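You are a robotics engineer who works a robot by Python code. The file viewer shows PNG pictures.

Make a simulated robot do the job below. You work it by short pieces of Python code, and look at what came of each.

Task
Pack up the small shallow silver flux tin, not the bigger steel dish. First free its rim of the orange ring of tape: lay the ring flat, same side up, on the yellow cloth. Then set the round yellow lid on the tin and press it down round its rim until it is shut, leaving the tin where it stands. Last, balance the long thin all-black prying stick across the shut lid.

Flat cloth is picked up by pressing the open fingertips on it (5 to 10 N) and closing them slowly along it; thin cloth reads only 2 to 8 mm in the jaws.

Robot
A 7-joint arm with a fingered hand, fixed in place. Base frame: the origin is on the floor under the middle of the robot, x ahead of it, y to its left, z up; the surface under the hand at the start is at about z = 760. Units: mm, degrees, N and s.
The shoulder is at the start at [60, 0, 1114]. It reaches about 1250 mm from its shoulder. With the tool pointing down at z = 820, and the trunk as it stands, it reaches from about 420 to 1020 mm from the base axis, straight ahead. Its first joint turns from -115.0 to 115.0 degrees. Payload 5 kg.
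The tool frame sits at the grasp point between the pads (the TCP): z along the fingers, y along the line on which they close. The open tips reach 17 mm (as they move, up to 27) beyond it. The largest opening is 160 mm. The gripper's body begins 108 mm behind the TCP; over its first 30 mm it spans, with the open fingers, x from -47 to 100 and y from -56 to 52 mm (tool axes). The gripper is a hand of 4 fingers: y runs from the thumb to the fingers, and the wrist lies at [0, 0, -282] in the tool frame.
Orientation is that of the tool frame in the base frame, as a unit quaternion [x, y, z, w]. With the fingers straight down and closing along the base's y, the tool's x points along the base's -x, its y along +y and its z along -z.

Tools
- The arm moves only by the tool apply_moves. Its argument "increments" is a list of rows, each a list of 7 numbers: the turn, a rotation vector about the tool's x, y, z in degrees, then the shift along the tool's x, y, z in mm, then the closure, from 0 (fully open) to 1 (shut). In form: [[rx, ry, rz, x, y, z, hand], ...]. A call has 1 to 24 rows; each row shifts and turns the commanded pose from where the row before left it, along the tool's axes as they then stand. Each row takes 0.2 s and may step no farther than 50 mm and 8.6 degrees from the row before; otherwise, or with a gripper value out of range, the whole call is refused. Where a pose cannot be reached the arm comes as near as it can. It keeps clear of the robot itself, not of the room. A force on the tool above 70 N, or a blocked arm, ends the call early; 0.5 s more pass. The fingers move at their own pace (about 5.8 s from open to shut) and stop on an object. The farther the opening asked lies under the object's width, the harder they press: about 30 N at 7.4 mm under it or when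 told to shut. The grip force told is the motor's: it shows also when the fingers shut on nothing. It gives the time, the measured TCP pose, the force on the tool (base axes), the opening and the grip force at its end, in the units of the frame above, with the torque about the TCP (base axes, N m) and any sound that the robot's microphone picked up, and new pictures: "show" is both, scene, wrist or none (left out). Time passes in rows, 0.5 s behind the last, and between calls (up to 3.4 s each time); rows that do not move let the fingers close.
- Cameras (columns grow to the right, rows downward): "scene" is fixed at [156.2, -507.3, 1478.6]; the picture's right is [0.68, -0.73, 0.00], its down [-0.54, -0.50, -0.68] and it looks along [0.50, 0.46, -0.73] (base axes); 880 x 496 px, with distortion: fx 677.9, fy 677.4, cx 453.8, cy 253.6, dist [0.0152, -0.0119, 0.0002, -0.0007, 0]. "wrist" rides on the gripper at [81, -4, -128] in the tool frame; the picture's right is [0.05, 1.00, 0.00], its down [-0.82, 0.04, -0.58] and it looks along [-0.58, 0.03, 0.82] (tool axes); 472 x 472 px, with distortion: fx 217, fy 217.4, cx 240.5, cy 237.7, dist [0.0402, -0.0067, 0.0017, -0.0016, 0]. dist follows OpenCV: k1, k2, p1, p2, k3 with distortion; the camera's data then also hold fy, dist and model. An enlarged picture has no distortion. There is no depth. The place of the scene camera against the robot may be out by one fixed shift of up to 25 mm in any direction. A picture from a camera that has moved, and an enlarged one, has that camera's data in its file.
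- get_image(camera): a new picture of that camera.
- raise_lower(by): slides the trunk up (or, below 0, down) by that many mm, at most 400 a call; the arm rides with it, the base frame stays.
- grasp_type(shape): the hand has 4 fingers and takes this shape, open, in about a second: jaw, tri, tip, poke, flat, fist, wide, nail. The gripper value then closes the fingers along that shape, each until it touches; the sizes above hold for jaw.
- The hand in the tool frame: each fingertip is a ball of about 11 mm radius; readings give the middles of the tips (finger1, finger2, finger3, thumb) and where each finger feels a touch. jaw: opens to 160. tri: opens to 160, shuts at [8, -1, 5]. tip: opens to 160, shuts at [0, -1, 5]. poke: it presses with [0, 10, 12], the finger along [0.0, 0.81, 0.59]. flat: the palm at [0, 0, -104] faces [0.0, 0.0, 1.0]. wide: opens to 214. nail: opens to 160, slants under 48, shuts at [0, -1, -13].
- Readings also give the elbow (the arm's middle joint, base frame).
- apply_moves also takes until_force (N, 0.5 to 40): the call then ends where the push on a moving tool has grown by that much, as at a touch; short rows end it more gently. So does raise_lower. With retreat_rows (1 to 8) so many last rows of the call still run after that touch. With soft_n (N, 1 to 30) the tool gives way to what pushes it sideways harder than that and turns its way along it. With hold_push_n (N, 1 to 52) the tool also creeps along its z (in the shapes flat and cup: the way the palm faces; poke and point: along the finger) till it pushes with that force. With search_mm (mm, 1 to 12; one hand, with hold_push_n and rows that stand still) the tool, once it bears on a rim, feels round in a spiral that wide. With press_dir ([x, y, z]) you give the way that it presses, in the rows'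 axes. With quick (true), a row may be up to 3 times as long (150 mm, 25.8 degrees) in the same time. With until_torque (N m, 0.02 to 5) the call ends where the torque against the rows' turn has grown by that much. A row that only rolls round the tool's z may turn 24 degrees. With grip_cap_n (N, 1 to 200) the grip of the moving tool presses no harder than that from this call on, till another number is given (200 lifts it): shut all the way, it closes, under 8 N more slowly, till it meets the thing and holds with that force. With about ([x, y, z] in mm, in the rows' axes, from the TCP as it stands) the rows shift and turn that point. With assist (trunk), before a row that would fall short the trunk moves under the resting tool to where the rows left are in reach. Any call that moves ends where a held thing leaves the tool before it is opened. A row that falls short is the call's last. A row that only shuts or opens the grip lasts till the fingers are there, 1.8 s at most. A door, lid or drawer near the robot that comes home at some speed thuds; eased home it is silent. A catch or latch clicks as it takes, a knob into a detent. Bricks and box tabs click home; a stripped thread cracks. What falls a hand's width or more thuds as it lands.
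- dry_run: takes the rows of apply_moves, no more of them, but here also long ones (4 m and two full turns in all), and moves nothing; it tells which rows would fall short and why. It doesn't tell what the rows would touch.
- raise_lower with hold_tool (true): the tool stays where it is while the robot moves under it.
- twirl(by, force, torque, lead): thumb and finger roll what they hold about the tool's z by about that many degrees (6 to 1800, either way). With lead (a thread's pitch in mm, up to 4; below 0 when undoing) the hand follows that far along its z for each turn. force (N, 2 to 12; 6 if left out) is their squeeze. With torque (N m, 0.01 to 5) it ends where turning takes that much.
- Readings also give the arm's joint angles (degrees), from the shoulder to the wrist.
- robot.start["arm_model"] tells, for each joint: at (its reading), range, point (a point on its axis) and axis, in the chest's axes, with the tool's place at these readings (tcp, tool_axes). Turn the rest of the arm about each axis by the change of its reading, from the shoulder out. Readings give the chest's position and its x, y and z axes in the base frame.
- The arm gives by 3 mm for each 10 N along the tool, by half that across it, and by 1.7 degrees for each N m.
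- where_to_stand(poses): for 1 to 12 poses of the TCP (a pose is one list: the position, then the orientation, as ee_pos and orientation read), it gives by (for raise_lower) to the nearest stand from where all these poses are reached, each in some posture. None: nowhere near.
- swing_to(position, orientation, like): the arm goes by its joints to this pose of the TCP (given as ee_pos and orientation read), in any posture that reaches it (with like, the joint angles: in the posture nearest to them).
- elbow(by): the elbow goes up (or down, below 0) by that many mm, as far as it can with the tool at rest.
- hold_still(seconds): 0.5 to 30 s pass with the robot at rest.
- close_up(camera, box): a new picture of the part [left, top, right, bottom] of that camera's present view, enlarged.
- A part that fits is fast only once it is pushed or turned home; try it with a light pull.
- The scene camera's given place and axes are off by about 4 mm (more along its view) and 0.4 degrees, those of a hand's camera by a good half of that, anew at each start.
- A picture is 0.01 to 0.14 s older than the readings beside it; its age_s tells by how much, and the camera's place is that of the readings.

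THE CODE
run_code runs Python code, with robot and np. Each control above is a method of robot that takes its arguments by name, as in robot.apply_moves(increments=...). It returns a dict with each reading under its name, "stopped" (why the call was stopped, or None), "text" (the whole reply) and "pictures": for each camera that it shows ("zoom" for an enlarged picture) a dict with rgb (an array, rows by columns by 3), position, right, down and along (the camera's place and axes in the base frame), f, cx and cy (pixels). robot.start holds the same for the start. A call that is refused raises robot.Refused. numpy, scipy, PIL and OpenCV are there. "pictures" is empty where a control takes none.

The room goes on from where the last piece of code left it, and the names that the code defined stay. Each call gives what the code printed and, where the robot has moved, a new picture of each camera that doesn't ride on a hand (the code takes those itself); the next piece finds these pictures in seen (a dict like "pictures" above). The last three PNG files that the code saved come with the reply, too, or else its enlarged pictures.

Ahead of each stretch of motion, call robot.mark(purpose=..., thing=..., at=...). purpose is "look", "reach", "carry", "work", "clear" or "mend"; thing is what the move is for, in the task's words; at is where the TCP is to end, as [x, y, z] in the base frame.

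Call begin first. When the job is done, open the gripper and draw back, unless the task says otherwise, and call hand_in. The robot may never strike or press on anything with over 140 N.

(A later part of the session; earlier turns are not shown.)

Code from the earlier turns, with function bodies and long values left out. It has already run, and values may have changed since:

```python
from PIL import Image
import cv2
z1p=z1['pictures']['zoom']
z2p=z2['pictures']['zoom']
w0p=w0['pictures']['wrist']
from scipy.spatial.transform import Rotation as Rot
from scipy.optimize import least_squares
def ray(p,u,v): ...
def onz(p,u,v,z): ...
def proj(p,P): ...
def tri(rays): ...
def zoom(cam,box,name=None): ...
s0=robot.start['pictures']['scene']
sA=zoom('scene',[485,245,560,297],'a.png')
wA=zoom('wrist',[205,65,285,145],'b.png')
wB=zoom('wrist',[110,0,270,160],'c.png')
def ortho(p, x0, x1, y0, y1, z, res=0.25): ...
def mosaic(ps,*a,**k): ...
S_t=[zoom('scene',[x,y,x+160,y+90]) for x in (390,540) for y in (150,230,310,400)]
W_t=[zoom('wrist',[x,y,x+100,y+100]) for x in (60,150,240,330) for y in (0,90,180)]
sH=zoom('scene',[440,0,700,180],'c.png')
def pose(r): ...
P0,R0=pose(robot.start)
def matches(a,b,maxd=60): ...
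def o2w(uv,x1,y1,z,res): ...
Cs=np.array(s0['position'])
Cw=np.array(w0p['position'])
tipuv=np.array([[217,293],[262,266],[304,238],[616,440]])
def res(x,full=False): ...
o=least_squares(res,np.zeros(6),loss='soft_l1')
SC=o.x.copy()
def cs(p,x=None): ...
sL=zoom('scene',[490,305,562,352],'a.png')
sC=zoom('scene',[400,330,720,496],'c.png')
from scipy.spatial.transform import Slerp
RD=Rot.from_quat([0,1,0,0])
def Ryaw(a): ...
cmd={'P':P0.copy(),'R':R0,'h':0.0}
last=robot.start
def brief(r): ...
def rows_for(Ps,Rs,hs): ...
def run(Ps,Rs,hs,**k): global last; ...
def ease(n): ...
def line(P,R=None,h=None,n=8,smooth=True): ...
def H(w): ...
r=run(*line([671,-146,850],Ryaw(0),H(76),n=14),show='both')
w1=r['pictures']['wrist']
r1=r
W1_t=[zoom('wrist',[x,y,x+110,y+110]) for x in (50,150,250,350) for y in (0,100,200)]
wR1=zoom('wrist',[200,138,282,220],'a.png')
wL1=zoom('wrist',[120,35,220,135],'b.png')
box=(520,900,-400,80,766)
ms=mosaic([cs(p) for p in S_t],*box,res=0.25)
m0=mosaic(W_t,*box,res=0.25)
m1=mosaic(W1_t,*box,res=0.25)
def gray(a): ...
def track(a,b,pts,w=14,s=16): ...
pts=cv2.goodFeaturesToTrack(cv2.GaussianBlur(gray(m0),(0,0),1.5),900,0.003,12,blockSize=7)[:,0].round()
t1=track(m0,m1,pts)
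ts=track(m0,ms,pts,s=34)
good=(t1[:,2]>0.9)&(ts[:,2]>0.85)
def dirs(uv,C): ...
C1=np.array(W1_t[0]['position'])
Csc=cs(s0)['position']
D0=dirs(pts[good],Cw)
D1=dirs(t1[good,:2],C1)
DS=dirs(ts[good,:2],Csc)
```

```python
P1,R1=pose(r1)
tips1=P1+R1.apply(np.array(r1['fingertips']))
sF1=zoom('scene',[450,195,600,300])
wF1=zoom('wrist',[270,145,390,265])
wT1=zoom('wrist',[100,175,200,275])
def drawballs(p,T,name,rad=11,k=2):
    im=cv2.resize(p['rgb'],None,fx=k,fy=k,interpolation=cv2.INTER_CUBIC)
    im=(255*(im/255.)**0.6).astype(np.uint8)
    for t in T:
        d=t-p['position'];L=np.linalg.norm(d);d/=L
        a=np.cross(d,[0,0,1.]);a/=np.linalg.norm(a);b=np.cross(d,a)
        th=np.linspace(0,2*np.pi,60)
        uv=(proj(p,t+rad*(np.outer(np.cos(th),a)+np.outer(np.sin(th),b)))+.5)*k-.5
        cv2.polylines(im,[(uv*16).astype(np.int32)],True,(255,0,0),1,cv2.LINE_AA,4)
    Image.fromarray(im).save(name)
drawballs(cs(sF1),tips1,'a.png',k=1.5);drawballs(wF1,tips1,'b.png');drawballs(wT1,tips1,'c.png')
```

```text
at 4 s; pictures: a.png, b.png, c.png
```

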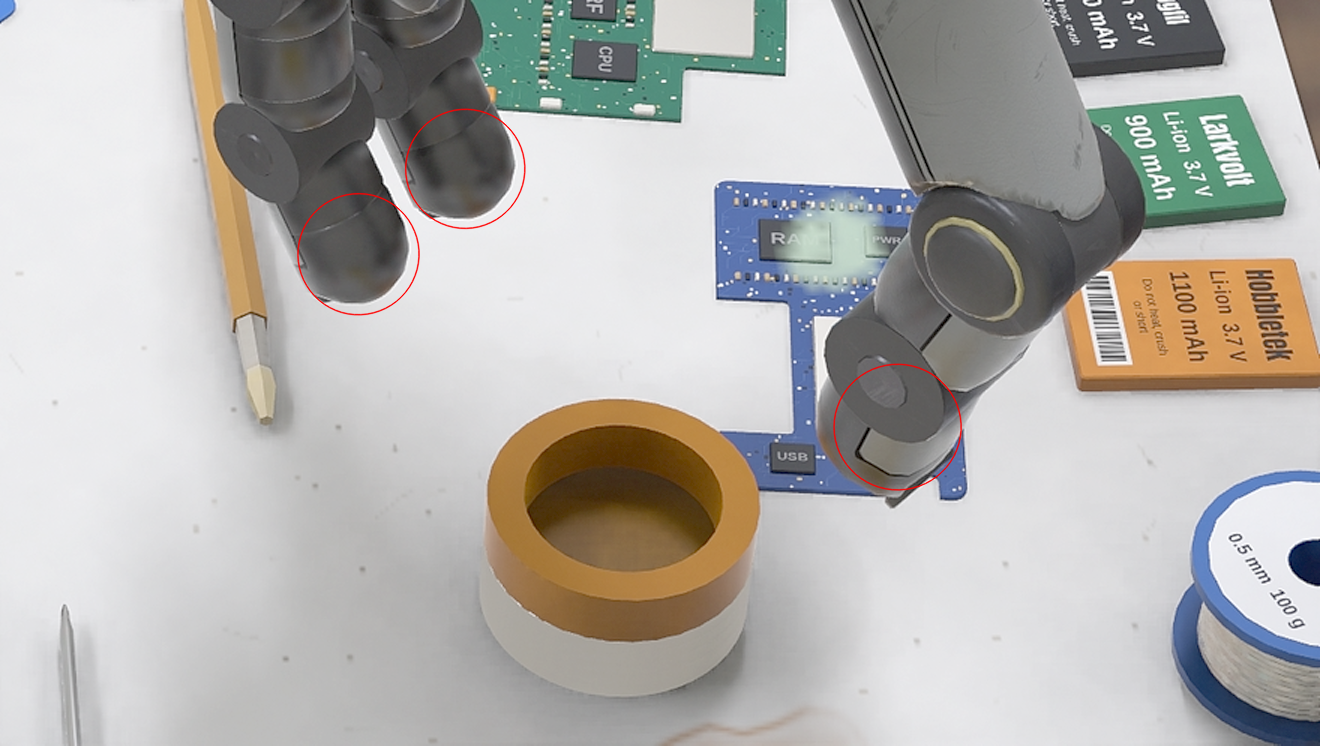

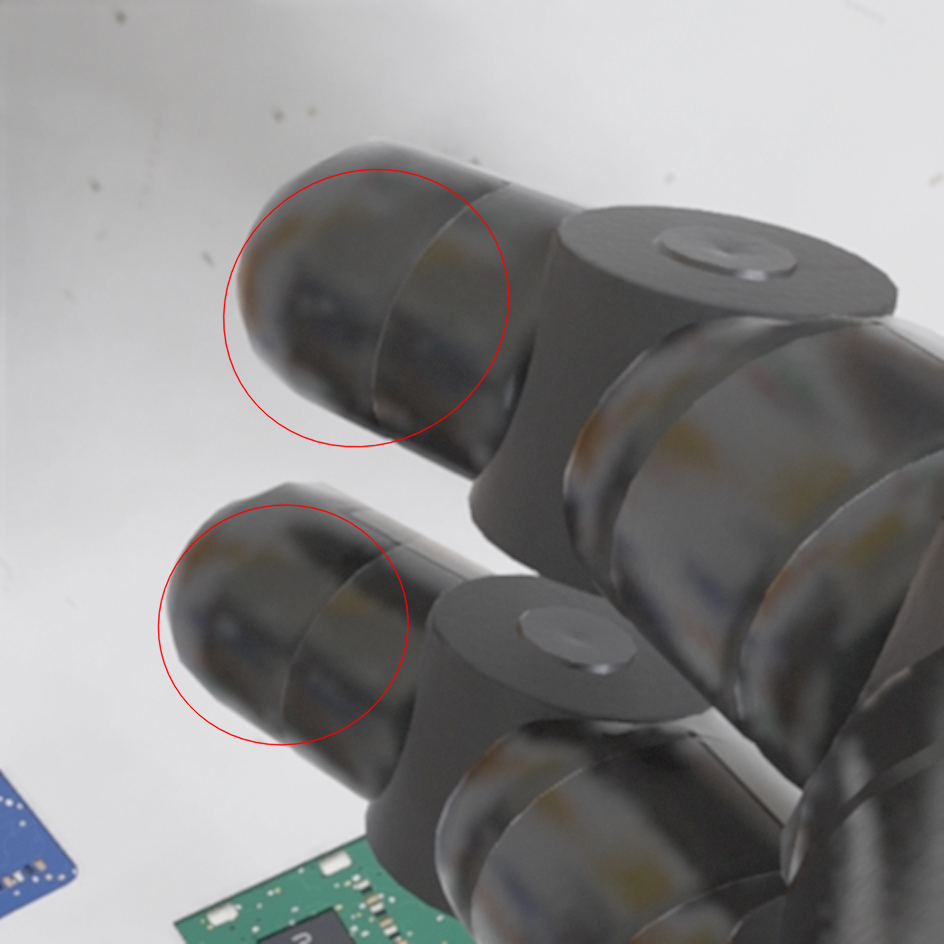

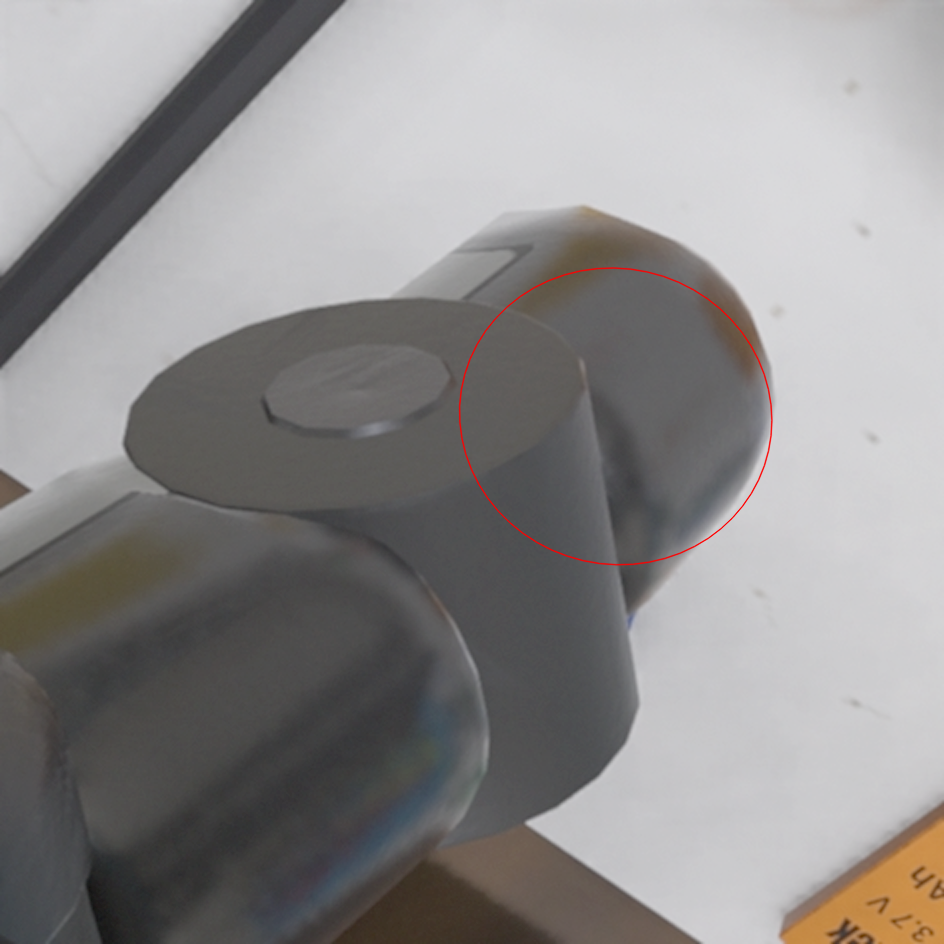

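```python
def camR(p): 
    return Rot.from_matrix(np.stack([p['right'],p['down'],p['along']],1))
for p,(P,R) in ((w0p,(P0,R0)),(w1,(P1,R1))):
    print(R.inv().apply(p['position']-P),(R.inv()*camR(p)).as_rotvec(degrees=True))
Mt=np.array([81,-3.7,-127.9]);MR=Rot.concatenate([RD.inv()*camR(w0p),RD.inv()*camR(w1)]).mean()
c0=camR(w0p).inv().apply(D0);c1=camR(w1).inv().apply(D1);cS=camR(cs(s0)).inv().apply(DS)
def triN(Cs_,Ds_):
    A=0;b=0
    for C,D in zip(Cs_,Ds_):
        M=np.eye(3)-D[:,:,None]*D[:,None,:];A=A+M;b=b+M@C
    X=np.linalg.solve(A,b[...,None])[...,0]
    E=[np.cross((X-C)/np.linalg.norm(X-C,axis=1)[:,None],D) for C,D in zip(Cs_,Ds_)]
    return X,np.concatenate(E,1)
def cray(p,u,v): return camR(p).inv().apply(ray(p,u,v)[1])
tS1=np.array([cray(sF1,u/1.5,v/1.5) for u,v in((354,248),(460,164),(886,427))])
tS0=np.array([cray(sH,*uv) for uv in tipuv])
tW1=np.array([cray(wF1,370/2,277/2),cray(wF1,281/2,602/2),cray(wT1,605/2,380/2)])
ft1=np.array(r1['fingertips'])[[0,1,3]];ft0=np.array(robot.start['fingertips'])
T0=np.array([720.95,-149.9,998.0]);T1=np.array([670.6,-146.3,850.0])
def unpack(x):
    CS=Cs+x[:3];RS=Rot.from_rotvec(np.radians(x[3:6]))*camR(s0)
    mt=Mt+x[6:9];mR=Rot.from_rotvec(np.radians(x[9:12]))*MR
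    Pa=T0+x[12:15];Ra=Rot.from_rotvec(np.radians(x[15:18]))*RD
    Pb=T1+x[18:21];Rb=Rot.from_rotvec(np.radians(x[21:24]))*RD
    return CS,RS,mt,mR,Pa,Ra,Pb,Rb
inl=np.ones(len(c0),bool)
def res2(x,full=False):
    CS,RS,mt,mR,Pa,Ra,Pb,Rb=unpack(x)
    X,E=triN([Pa+Ra.apply(mt),Pb+Rb.apply(mt),CS],[(Ra*mR).apply(c0),(Rb*mR).apply(c1),RS.apply(cS)])
    e1=np.cross(Pb+Rb.apply(ft1)-CS,RS.apply(tS1));e0=np.cross(Pa+Ra.apply(ft0)-CS,RS.apply(tS0));ew=np.cross(ft1-mt,mR.apply(tW1))
    if full: return X,E,e1,e0,ew
    return np.r_[E[inl].ravel()/5e-4,e1.ravel()/.7,e0.ravel()/1.,ew.ravel()/1.,x[:3]/15,x[3:6]/.4,x[6:9]/2,x[9:12]/.25,x[12:15]/.3,x[15:18]/.08,x[18:21]/.3,x[21:24]/.08]
x=np.r_[SC,np.zeros(18)]
for it in range(2):
    ob=least_squares(res2,x,loss='soft_l1');x=ob.x
    X,E,e1,e0,ew=res2(x,True);inl=np.linalg.norm(E,axis=1)<8e-4
print(x.reshape(-1,3),inl.sum(),e1,e0,ew)
SC=x[:6].copy();CS,RS,mt,mR,Pa,Ra,Pb,Rb=unpack(x)
def cw(p,P,R):
    q=dict(p);M=(R*mR).as_matrix();q['position']=P+R.apply(mt);q['right'],q['down'],q['along']=M.T;return q
print('ring top',tri([ray(cs(sA),415,193),ray(cw(wA,Pa,Ra),239,231)]))
print(X[inl&(X[:,0]<720)][::3])
```

```text
[  81.1    -3.65 -127.01] [-28.01 -26.77  84.  ]
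[  80.8    -2.84 -128.61] [-28.09 -26.81  83.98]
[[-3.2  10.88 -9.75]
 [ 0.01 -0.19 -0.04]
 [-2.96  1.64  0.32]
 [ 0.18 -0.06 -0.2 ]
 [ 0.03  0.02 -0.07]
 [ 0.01 -0.01 -0.01]
 [-0.03 -0.03  0.08]
 [-0.01  0.01  0.01]] 286 [[ 0.08  0.07  0.11]
 [ 0.11  0.04  0.12]
 [-0.63  0.99 -0.05]] [[ 0.35 -0.97 -0.5 ]
 [ 0.21 -0.53 -0.23]
 [ 0.46 -0.72 -0.09]
 [-1.16 -0.33 -1.57]] [[-0.3   0.45 -0.28]
 [-0.03  0.3  -0.13]
 [-0.56  0.52 -0.14]]
ring top (array([ 666.98, -145.12,  789.09]), [np.float64(0.343789776466162), np.float64(0.34378977646620285)])
[[ 652.12   61.45  760.34]
 [ 658.92   68.39  760.2 ]
 [ 610.74 -205.05  767.75]
 [ 601.78 -214.78  767.76]
 [ 596.28 -207.07  767.73]
 [ 642.57 -219.52  763.63]
 [ 614.45 -202.02  767.72]
 [ 603.76 -211.54  767.78]
 [ 611.42 -191.58  767.71]
 [ 594.99 -195.37  767.7 ]
 [ 591.49 -194.13  767.69]
 [ 594.02 -204.83  767.72]
 [ 607.2  -196.8   767.7 ]
 [ 586.03 -197.64  767.71]
 [ 584.85 -214.83  767.72]
 [ 605.54   13.65  760.21]
 [ 626.81   37.04  760.21]
 [ 660.94   71.16  760.24]
 [ 622.47 -252.02  760.74]
 [ 569.93  -19.51  760.31]
 [ 653.31 -212.55  760.75]
 [ 589.67 -248.09  760.75]]
at 4 s; pictures: none, as the robot has not moved
```

```python
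from scipy.ndimage import map_coordinates,gaussian_filter1d
def edges(p,c,r,angs,span=1.5):
    out=[];im=p['rgb'].astype(float);s=np.arange(-span,span,0.03)
    for a in np.radians(angs):
        Pn=np.array(c)+np.outer(r+s,[np.cos(a),np.sin(a),0]);uv=proj(p,Pn)
        if uv.min()<1 or uv[:,0].max()>im.shape[1]-2 or uv[:,1].max()>im.shape[0]-2: continue
        v=np.stack([map_coordinates(im[...,k],uv[:,::-1].T,order=1) for k in range(3)],1)
        gmag=np.linalg.norm(gaussian_filter1d(v,4,axis=0,order=1),axis=1);out.append(uv[gmag.argmax()])
    return np.array(out)
def fitc(p,uv,z,r=None):
    Q=np.array([onz(p,*u,z) for u in uv])[:,:2]
    if r is None:
        A=np.c_[2*Q,np.ones(len(Q))];s=np.linalg.lstsq(A,(Q**2).sum(1),rcond=None)[0];x0=[s[0],s[1],np.sqrt(s[2]+s[0]**2+s[1]**2)]
        f=least_squares(lambda x:np.linalg.norm(Q-x[:2],axis=1)-x[2],x0,loss='cauchy',f_scale=.1)
    return f.x,np.median(abs(f.fun))
def circ(p,c,r,angs=np.arange(0,360,4),span=1.5):
    c=np.array(c,float)
    for sp in (span,0.7):
        uv=edges(p,c,r,angs,sp);x,e=fitc(p,uv,c[2]);c[:2]=x[:2];r=x[2]
    return np.r_[c,r,e]
def drawc(p,circs,name,k=2,gam=0.8):
    im=cv2.resize(p['rgb'],None,fx=k,fy=k,interpolation=cv2.INTER_CUBIC);im=(255*(im/255.)**gam).astype(np.uint8)
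    th=np.linspace(0,2*np.pi,73)
    for c in circs:
        uv=(proj(p,np.array(c[:3])+c[3]*np.c_[np.cos(th),np.sin(th),0*th])+.5)*k-.5
        for u in uv: cv2.circle(im,tuple((u*16).astype(int).tolist()),16,(255,0,0),-1,cv2.LINE_AA,4)
    Image.fromarray(im).save(name)
for p in (cs(sA),cw(wA,Pa,Ra),cw(wR1,Pb,Rb)):
    print('ring',circ(p,[667,-145.1,789],25.5),circ(p,[667,-145.1,789],18.5))
for p in (cs(sL),cw(wB,Pa,Ra),cw(wL1,Pb,Rb)):
    print('lid',circ(p,[600.3,-204.7,767.7],26.8,span=1))
drawc(cs(sA),[[667,-145.1,789,25.6],[667,-145.1,777,25.6],[666,-144.5,760.5,25.8]],'a.png',k=1.5)
drawc(cs(sL),[[600.3,-204.7,767.7,27],[600.3,-204.7,760.7,27]],'b.png',k=1.5)
```

```text
ring [ 667.44 -145.06  789.     25.93    0.03] [ 667.43 -145.05  789.     18.89    0.02]
ring [ 667.66 -144.87  789.     25.9     0.03] [ 667.7  -144.85  789.     18.86    0.03]
ring [ 667.55 -144.84  789.     25.89    0.03] [ 667.54 -144.84  789.     18.86    0.02]
lid [ 600.43 -204.95  767.7    26.56    0.03]
lid [ 600.43 -205.06  767.7    26.54    0.07]
lid [ 600.42 -204.9   767.7    26.52    0.03]
at 4 s; pictures: a.png, b.png
```

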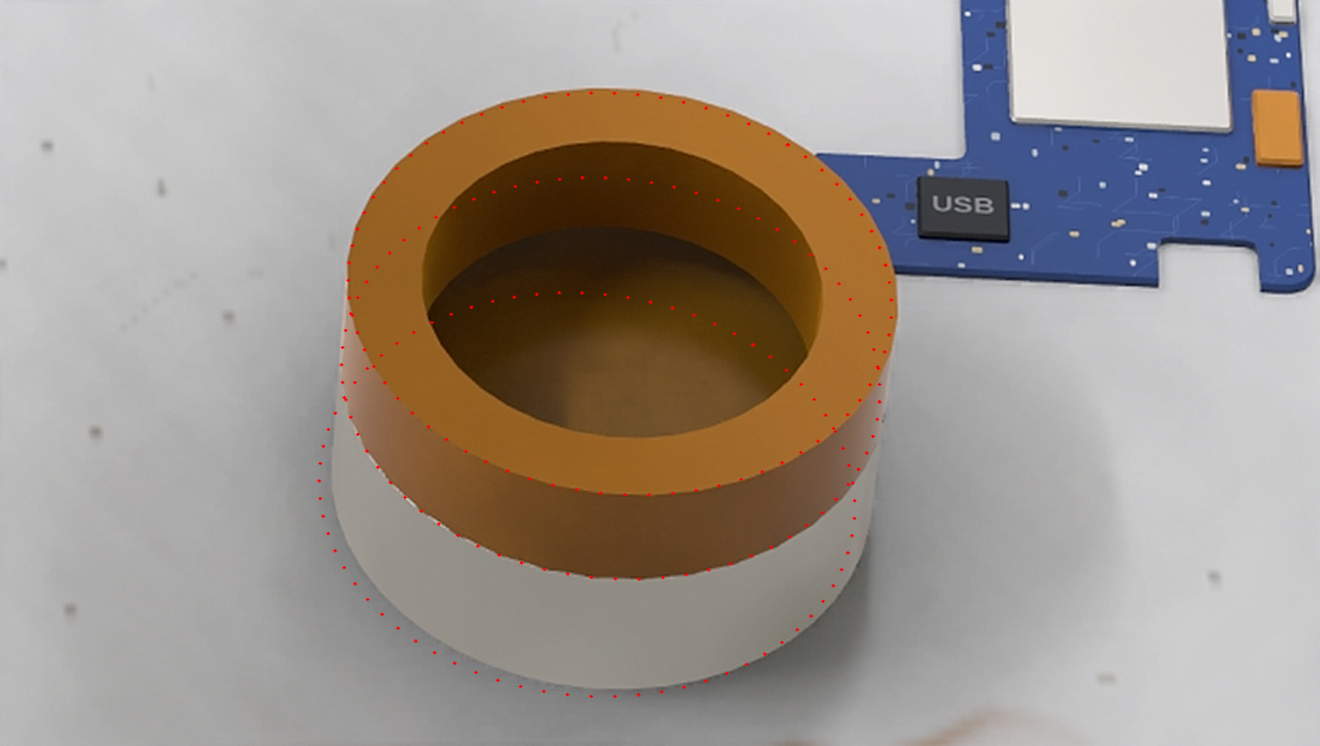

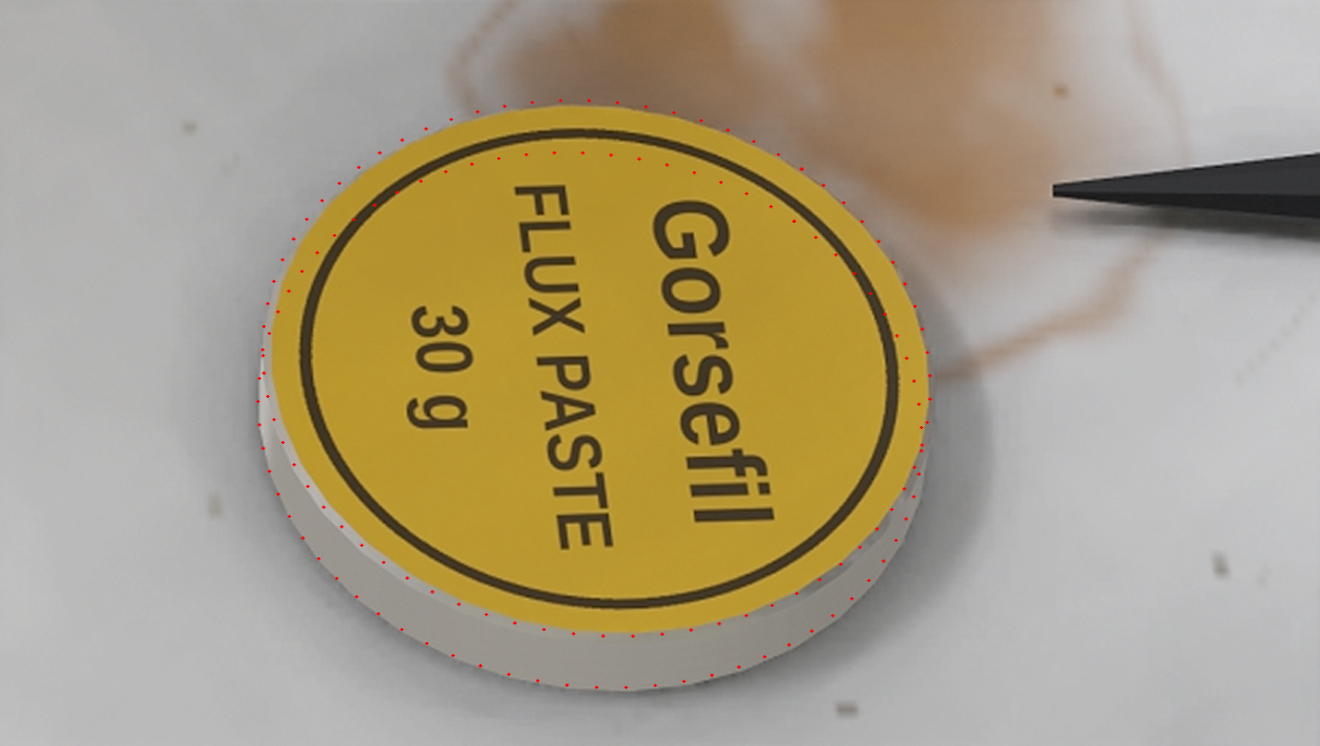

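```python
robot.mark(purpose='reach',thing='orange ring of tape',at=[675.5,-143.8,789.5])
Ps,Rs,hs=line([675.5,-143.8,789.5],h=H(68),n=7)
Ps+=[Ps[-1]];Rs+=[Rs[-1]];hs+=[1.0]
r=run(Ps,Rs,hs,grip_cap_n=8)
r2=r
sR2=zoom('scene',[470,225,590,305],'a.png')
wR2=zoom('wrist',[160,130,320,290],'b.png')
```

```text
{'stopped': None, 't': 8.3, 'ee_pos': [675.4, -144.0, 789.6], 'orientation': [0.0, 1.0, 0.001, 0.0], 'force': [-0.2, 0.4, 0.7], 'moment': [0.02, -0.01, 0.0], 'gripper_width': 41.6, 'grasp_force': 7.8, 'shape': 'tri', 'fingertips': [[29.4, 23.2, 6.2], [0.2, 32.6, 6.4], [-30.3, 110.5, -2.9], [0.2, -34.6, 4.9]], 'touch': [[25.0, 16.8, 6.2], [3.1, 25.5, 4.7], None, [1.7, -24.9, 3.9]], 'joint angles': [19.1, 42.9, 7.5, 108.2, -10.4, 29.5, -94.6], "joints allow a turn about the tool's z of": [330.0, -120.0], 'chest position': [-0.5, -0.3, 1113.8]}
at 8 s; pictures: scene, a.png, b.png
```

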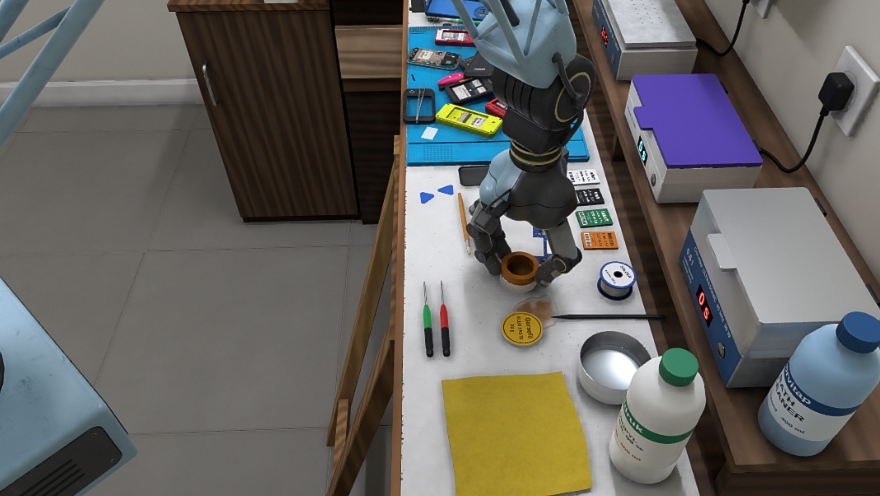

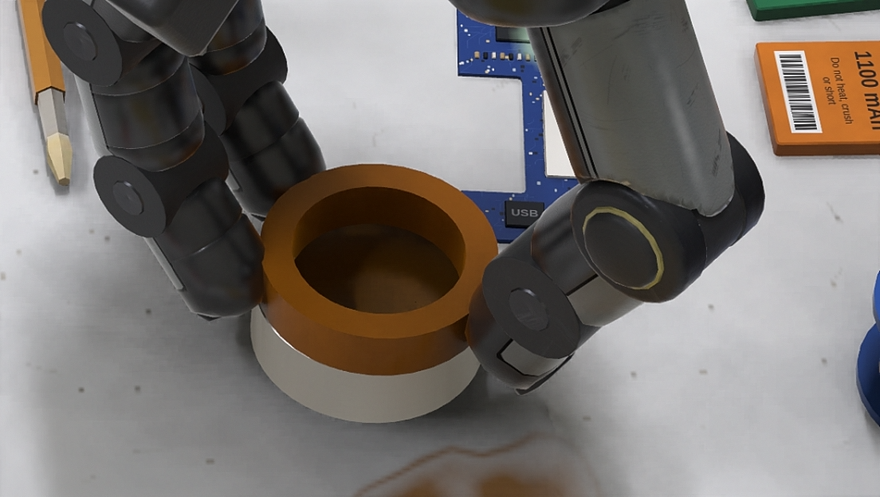

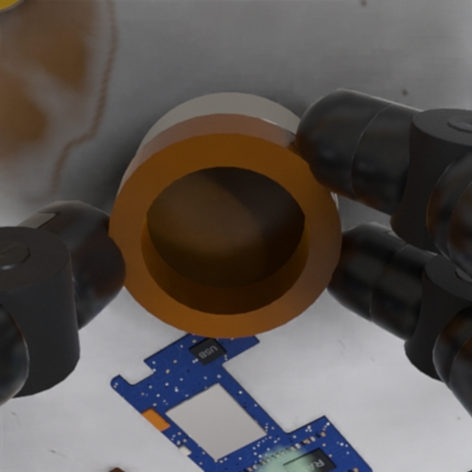

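```python
P2,R2=pose(r2)
print(circ(cw(wR2,P2,RD),[667.5,-144.5,789],18.9),circ(cs(sR2),[667.5,-144.5,789],18.9))
cl=np.array([onz(cs(sC),*uv,763) for uv in [(115,158),(443,135),(527,454),(153,485)]]);print(cl,cl.mean(0))
def bez(ctrl,n,R=None,h=None,s=None):
    from scipy.special import comb
    C=np.array([cmd['P']]+[np.array(c,float) for c in ctrl]);m=len(C)-1
    s=ease(n) if s is None else s
    Ps=[sum(comb(m,i)*a**i*(1-a)**(m-i)*C[i] for i in range(m+1)) for a in s]
    R=cmd['R'] if R is None else R;h=cmd['h'] if h is None else h
    sl=Slerp([0,1],Rot.concatenate([cmd['R'],R]))
    return Ps,[sl(min(1,a*a*(3-2*a))) for a in s],[h]*len(s)
def arc(P,zt,n,R=None,h=None):
    a=cmd['P'];b=np.array(P,float)
    return bez([[a[0],a[1],(a[2]+zt)/2],[a[0],a[1],zt],[b[0],b[1],zt],[b[0],b[1],(b[2]+zt)/2],b],n,R,h)
G=[494,-272,788]
Ps,Rs,hs=arc(G,865,20)
print(np.array(Ps))
d=robot.dry_run(increments=rows_for(Ps,Rs,hs));print(d['text'])
robot.mark(purpose='carry',thing='orange ring of tape',at=[494,-272,779])
r=run(Ps,Rs,hs);r3=r
sT3=zoom('scene',[485,250,560,302],'a.png')
sC3=zoom('scene',[420,350,620,496],'b.png')
w3=robot.get_image(camera='wrist')['pictures']['wrist'];Image.fromarray(w3['rgb']).save('c.png')
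```

```text
[ 668.48 -145.24  789.     19.01    0.06] [ 667.69 -145.44  789.     18.8     0.05]
[[ 475.78 -180.64  763.  ]
 [ 583.79 -279.75  763.  ]
 [ 487.07 -392.14  763.  ]
 [ 378.42 -292.94  763.  ]] [ 481.26 -286.37  763.  ]
[[ 675.5  -143.8   790.87]
 [ 675.46 -143.83  794.78]
 [ 675.13 -144.06  800.88]
 [ 673.76 -145.03  808.73]
 [ 670.1  -147.62  817.66]
 [ 662.62 -152.9   826.87]
 [ 650.13 -161.72  835.41]
 [ 632.25 -174.35  842.33]
 [ 609.81 -190.2   846.82]
 [ 584.75 -207.9   848.32]
 [ 559.69 -225.6   846.64]
 [ 537.25 -241.45  841.97]
 [ 519.37 -254.08  834.86]
 [ 506.88 -262.9   826.13]
 [ 499.4  -268.18  816.73]
 [ 495.74 -270.77  807.61]
 [ 494.37 -271.74  799.61]
 [ 494.04 -271.97  793.38]
 [ 494.   -272.    789.4 ]
 [ 494.   -272.    788.  ]]
every row is in reach
fingertips at the last pose, as now bent (base frame): [[464.0, -250.0, 782.0], [494.0, -240.0, 782.0], [524.0, -162.0, 791.0], [494.0, -308.0, 784.0]]
{'stopped': None, 't': 12.8, 'ee_pos': [495.1, -273.1, 787.7], 'orientation': [0.0, 1.0, -0.002, -0.002], 'force': [0.7, 0.0, -0.9], 'moment': [-0.01, -0.02, -0.02], 'gripper_width': 41.6, 'grasp_force': 7.7, 'shape': 'tri', 'fingertips': [[29.4, 23.2, 6.2], [0.2, 32.6, 6.4], [-30.2, 95.0, 4.1], [0.2, -34.6, 4.9]], 'touch': [[23.8, 17.5, 6.0], [4.2, 25.5, 5.5], None, [2.2, -25.0, 3.6]], 'joint angles': [37.4, 36.0, 6.3, 125.9, -12.7, 18.8, -110.3], "joints allow a turn about the tool's z of": [360.0, -110.0], 'chest position': [-0.5, -0.4, 1113.7]}
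at 13 s; pictures: scene, a.png, b.png, c.png
```

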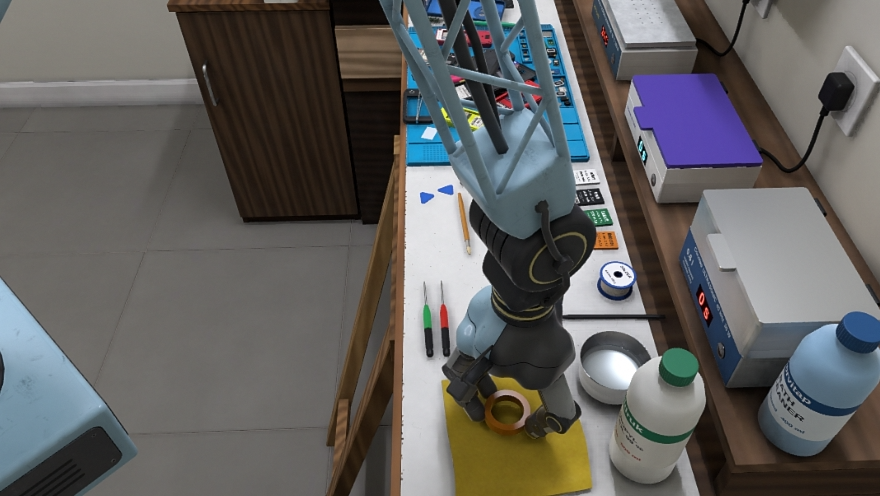

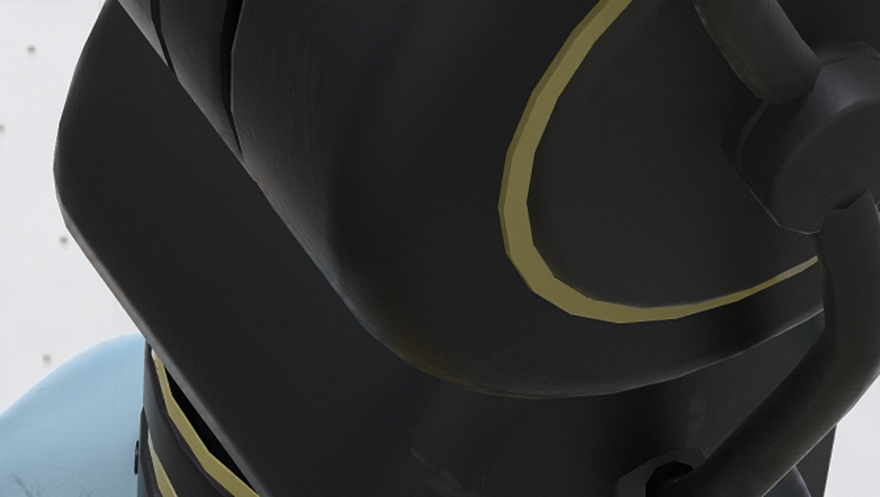

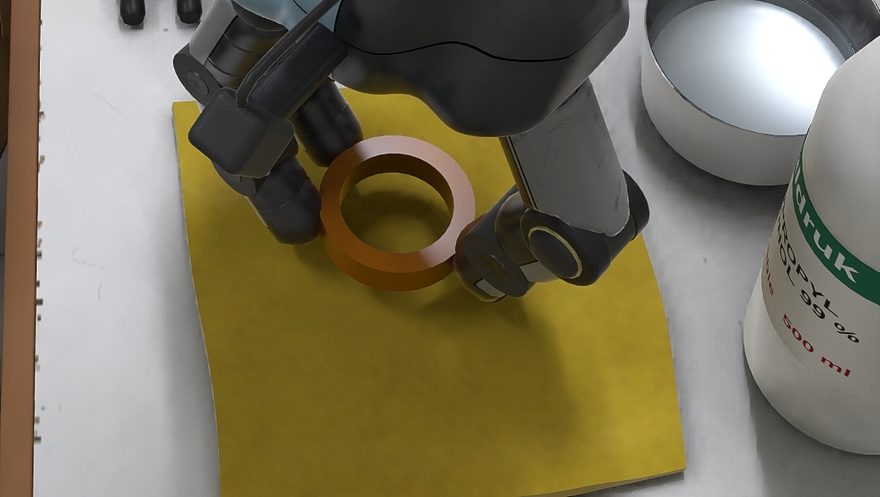

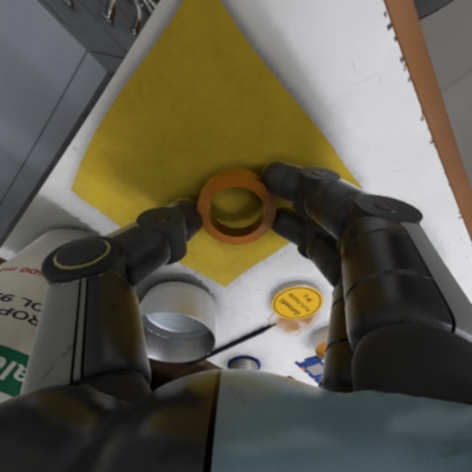

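```python
r=run(*line([494,-272,776],n=6,smooth=False),until_force=3)
print(r['text'])
sC4=zoom('scene',[450,370,580,455],'a.png')
```

```text
{'stopped': "stopped in row 6: the force on the tool changed by as much as was asked; the commanded pose now lies on the row's line, as far along as the tool got", 't': 14.5, 'ee_pos': [494.4, -273.6, 782.0], 'orientation': [0.0, 1.0, -0.002, -0.003], 'force': [0.1, 0.2, 1.6], 'moment': [0.01, 0.0, 0.0], 'gripper_width': 41.5, 'grasp_force': 8.5, 'shape': 'tri', 'fingertips': [[29.4, 23.2, 6.2], [0.0, 33.2, 5.6], [-30.2, 95.0, 4.1], [0.2, -34.6, 4.9]], 'touch': [[24.1, 16.5, 6.1], [4.3, 24.7, 5.2], None, [2.6, -25.1, 4.2]], 'joint angles': [37.2, 36.8, 6.1, 125.7, -12.9, 18.1, -110.0], "joints allow a turn about the tool's z of": [360.0, -110.0], 'chest position': [-0.6, -0.3, 1113.7], 'stopped in row 6': "the force on the tool changed by as much as was asked; the commanded pose now lies on the row's line, as far along as the tool got"}
t: 14.5
ee_pos: [494.4, -273.6, 782.0]
orientation: [0.0, 1.0, -0.002, -0.003]
force: [0.1, 0.2, 1.6]
moment: [0.01, 0.0, 0.0]
gripper_width: 41.5
grasp_force: 8.5
shape: tri
fingertips: [[29.4, 23.2, 6.2], [0.0, 33.2, 5.6], [-30.2, 95.0, 4.1], [0.2, -34.6, 4.9]]
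touch: [[24.1, 16.5, 6.1], [4.3, 24.7, 5.2], -, [2.6, -25.1, 4.2]]
joint angles: [37.2, 36.8, 6.1, 125.7, -12.9, 18.1, -110.0]
elbow: [331.3, -198.8, 1489.2]
joints allow a turn about the tool's z of: [360.0, -110.0]
trunk travel left (down, up): [-469.0, 521.0]
chest position: [-0.6, -0.3, 1113.7]
chest axes: [[1.0, 0.0, 0.0], [0.0, 1.0, 0.0], [0.0, 0.0, 1.0]]
stopped in row 6: the force on the tool changed by as much as was asked; the commanded pose now lies on the row's line, as far along as the tool got
at 14 s; pictures: scene, a.png
```

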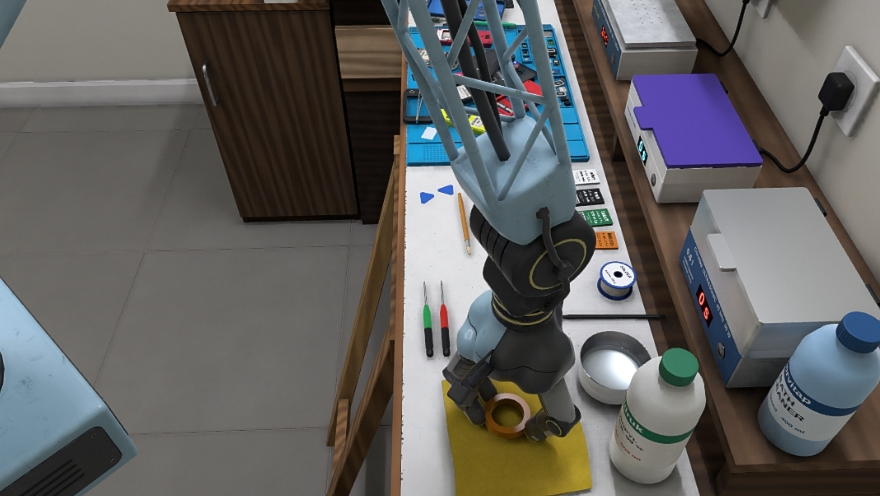

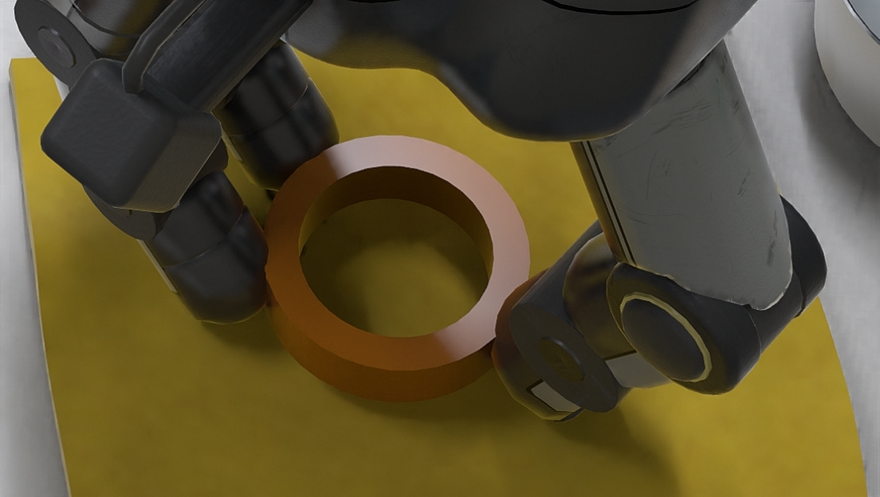

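```python
cmd['P']=np.array([494,-272,782.0])
robot.mark(purpose='clear',thing='orange ring of tape',at=[494,-272,782.5])
r=run([np.array([494,-272,782.5])]*4,[RD]*4,[H(70)]*4)
robot.mark(purpose='reach',thing='round yellow lid',at=[607.3,-204.8,778])
r=run(*arc([607.3,-204.5,797],845,15));r4=r
sT4=zoom('scene',[470,240,600,360],'a.png')
sC4=zoom('scene',[460,380,560,445],'b.png')
wL4=zoom('wrist',[160,130,320,290])
w4=robot.get_image(camera='wrist')['pictures']['wrist'];Image.fromarray(w4['rgb']).resize((944,944),Image.LANCZOS).save('c.png')
```

```text
{'stopped': None, 't': 16.4, 'ee_pos': [494.8, -273.9, 781.2], 'orientation': [0.0, 1.0, -0.002, -0.002], 'force': [0.2, 0.0, 1.1], 'mean force': [0.11, 0.15, 1.15], 'moment': [0.06, 0.01, -0.04], 'gripper_width': 56.6, 'grasp_force': 1.6, 'shape': 'tri', 'fingertips': [[29.8, 40.0, 6.2], [0.0, 39.0, 6.8], [-30.3, 107.7, -2.0], [0.2, -39.0, 3.7]], 'joint angles': [37.4, 36.8, 6.2, 125.7, -12.9, 18.2, -110.2], "joints allow a turn about the tool's z of": [360.0, -110.0], 'chest position': [-0.6, -0.3, 1113.7]}
{'stopped': None, 't': 19.9, 'ee_pos': [608.5, -205.3, 796.4], 'orientation': [0.0, 1.0, -0.002, -0.002], 'force': [-0.8, 0.1, -0.3], 'moment': [-0.02, -0.03, 0.01], 'gripper_width': 69.6, 'grasp_force': 0.0, 'shape': 'tri', 'fingertips': [[29.2, 44.6, 5.9], [0.5, 44.7, 6.4], [-30.4, 125.2, -15.8], [-0.1, -47.2, 4.1]], 'joint angles': [26.7, 39.3, 7.7, 115.4, -11.8, 26.1, -100.2], "joints allow a turn about the tool's z of": [340.0, -120.0], 'chest position': [-0.3, -0.4, 1113.7]}
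at 20 s; pictures: scene, a.png, b.png, c.png
```

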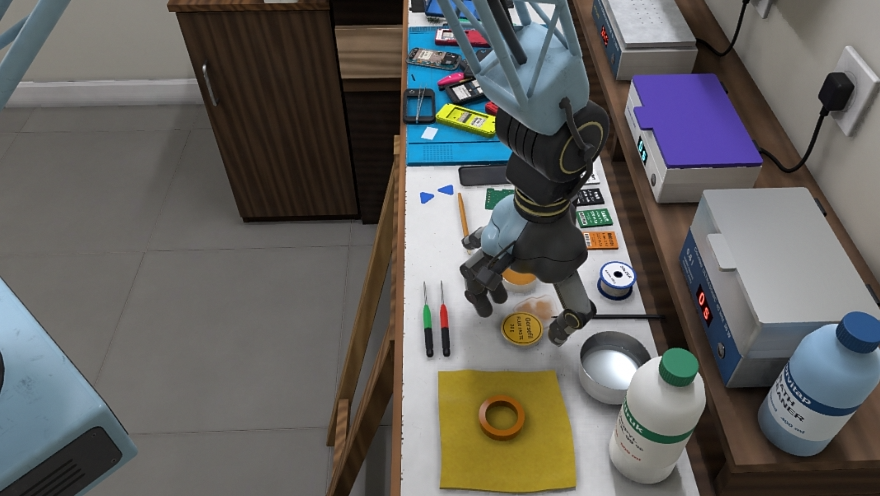

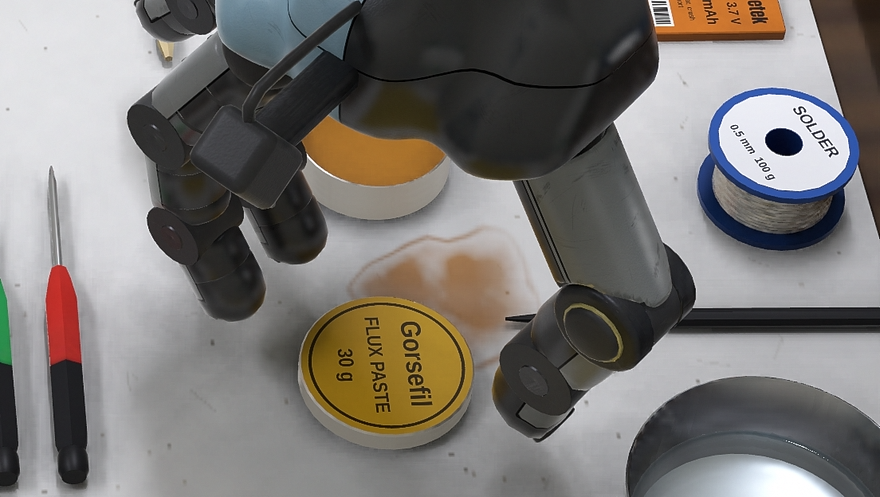

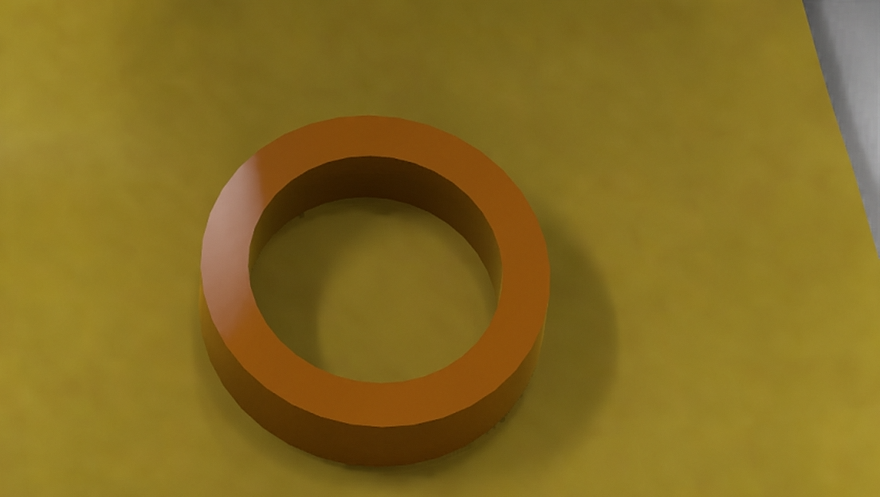

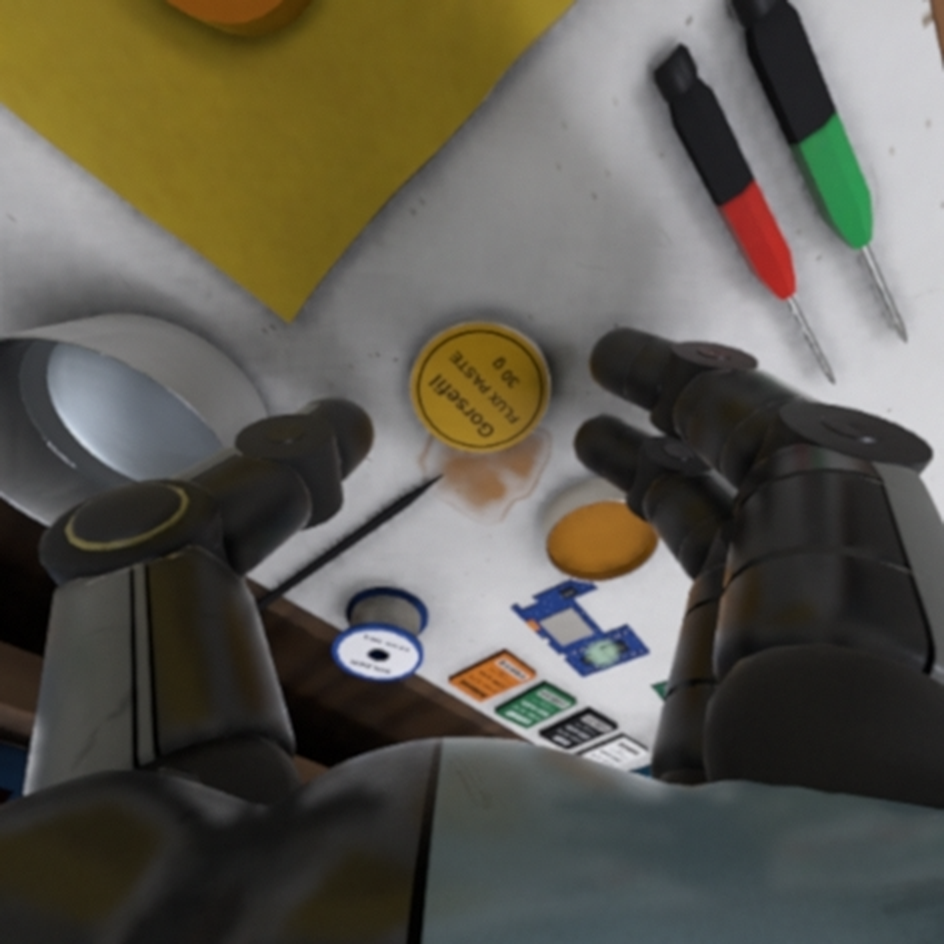

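```python
P4,R4=pose(r4)
print('lid',circ(cw(wL4,P4,R4),[600.3,-204.7,767.7],26.5,span=1),circ(cs(sT4),[600.3,-204.7,767.7],26.5,span=1))
for z in (773,775,777): 
    c=onz(cs(sC4),375,270,z);print(circ(cs(sC4),c,25.9))
sT4b=zoom('scene',[485,255,560,300]);wT4=zoom('wrist',[260,225,340,305])
drawc(cs(sT4b),[[667.5,-145,777,25.9],[667.5,-145,760.7,25.9]],'a.png',k=1.5)
drawc(cw(wT4,P4,R4),[[667.5,-145,777,25.9],[667.5,-145,760.7,25.9]],'b.png',k=2)
wSp4=zoom('wrist',[110,225,240,355],'c.png')
```

```text
lid [ 599.43 -204.51  767.7    26.58    0.14] [ 600.53 -204.77  767.7    26.55    0.04]
[ 483.73 -267.82  773.     26.16    0.03]
[ 482.78 -268.48  775.     26.09    0.03]
[ 481.83 -269.14  777.     26.01    0.03]
at 20 s; pictures: a.png, b.png, c.png
```

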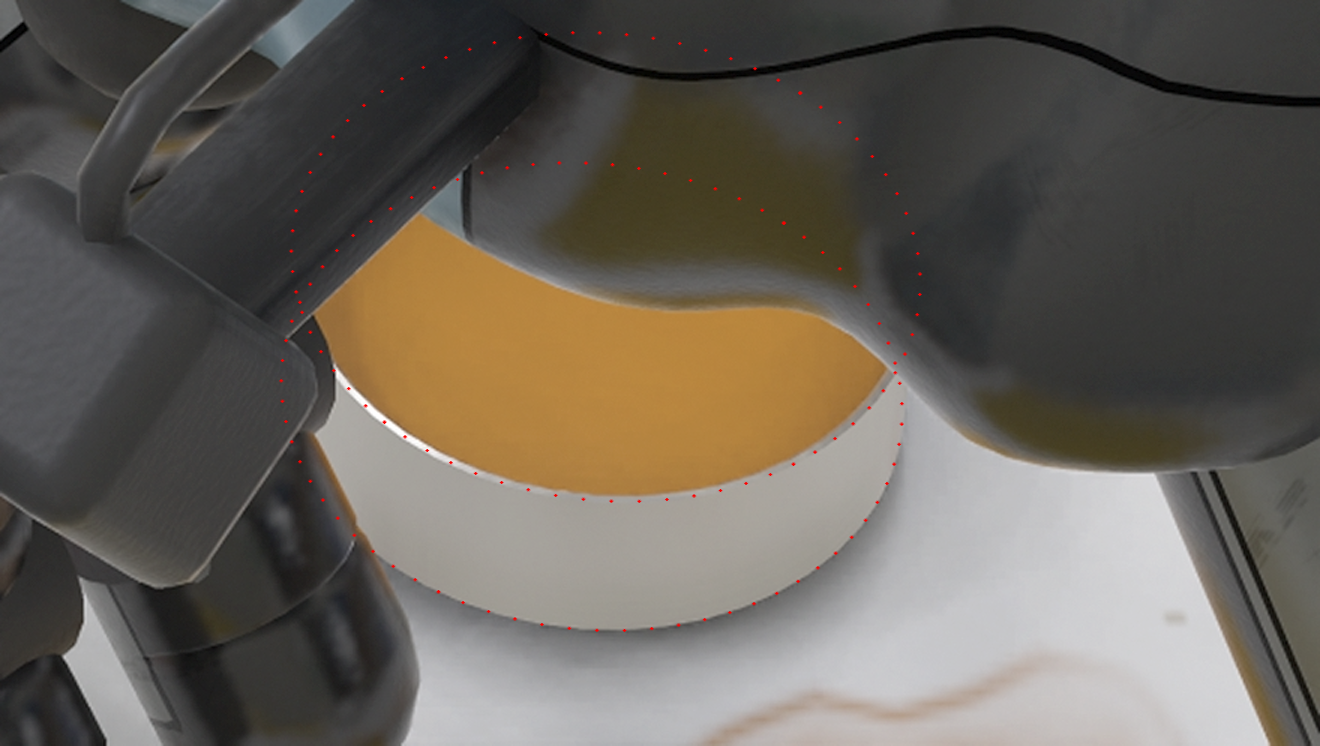

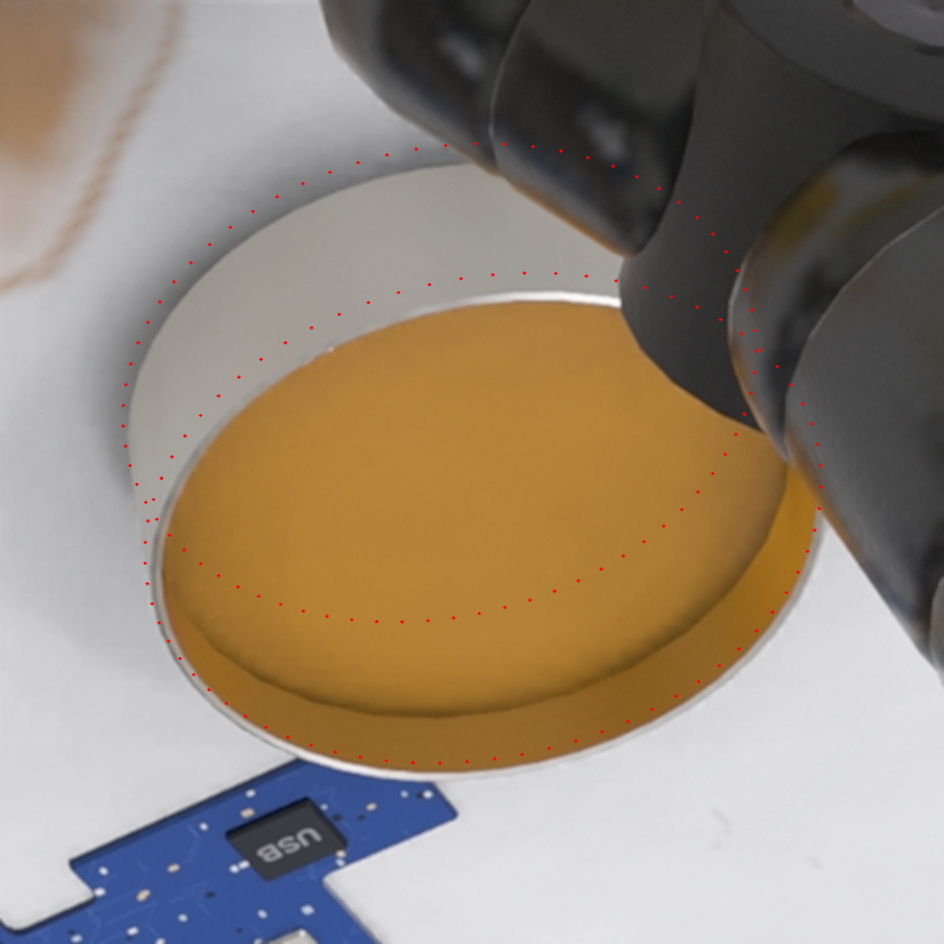

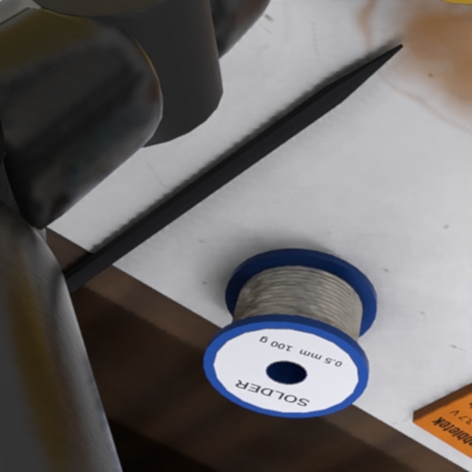

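```python
Ps=[np.array([606,-204.0,z]) for z in (793,788,784.5,782.5,781.3,780.2,779.2,778.2,777.2,776.2,775.2)]
r=run(Ps,[RD]*len(Ps),[H(66)]*len(Ps),until_force=2);r5=r
sL5=zoom('scene',[470,290,590,360],'a.png')
wL5=zoom('wrist',[160,130,320,290],'b.png')
```

```text
{'stopped': "stopped in row 9: the force on the tool changed by as much as was asked; the commanded pose now lies on the row's line, as far along as the tool got", 't': 22.3, 'ee_pos': [604.9, -204.3, 778.3], 'orientation': [0.0, 1.0, -0.002, -0.002], 'force': [-0.6, 0.0, 0.7], 'moment': [0.04, -0.03, -0.01], 'gripper_width': 66.7, 'grasp_force': 0.1, 'shape': 'tri', 'fingertips': [[29.5, 42.9, 5.8], [-0.5, 43.9, 6.2], [-30.4, 125.2, -15.8], [0.1, -45.7, 3.5]], 'touch': [None, [-4.2, 44.2, 18.1], None, None], 'joint angles': [26.5, 40.9, 7.3, 115.5, -12.3, 24.4, -99.8], "joints allow a turn about the tool's z of": [340.0, -120.0], 'chest position': [-0.5, -0.4, 1113.7], 'stopped in row 9': "the force on the tool changed by as much as was asked; the commanded pose now lies on the row's line, as far along as the tool got"}
at 22 s; pictures: scene, a.png, b.png
```

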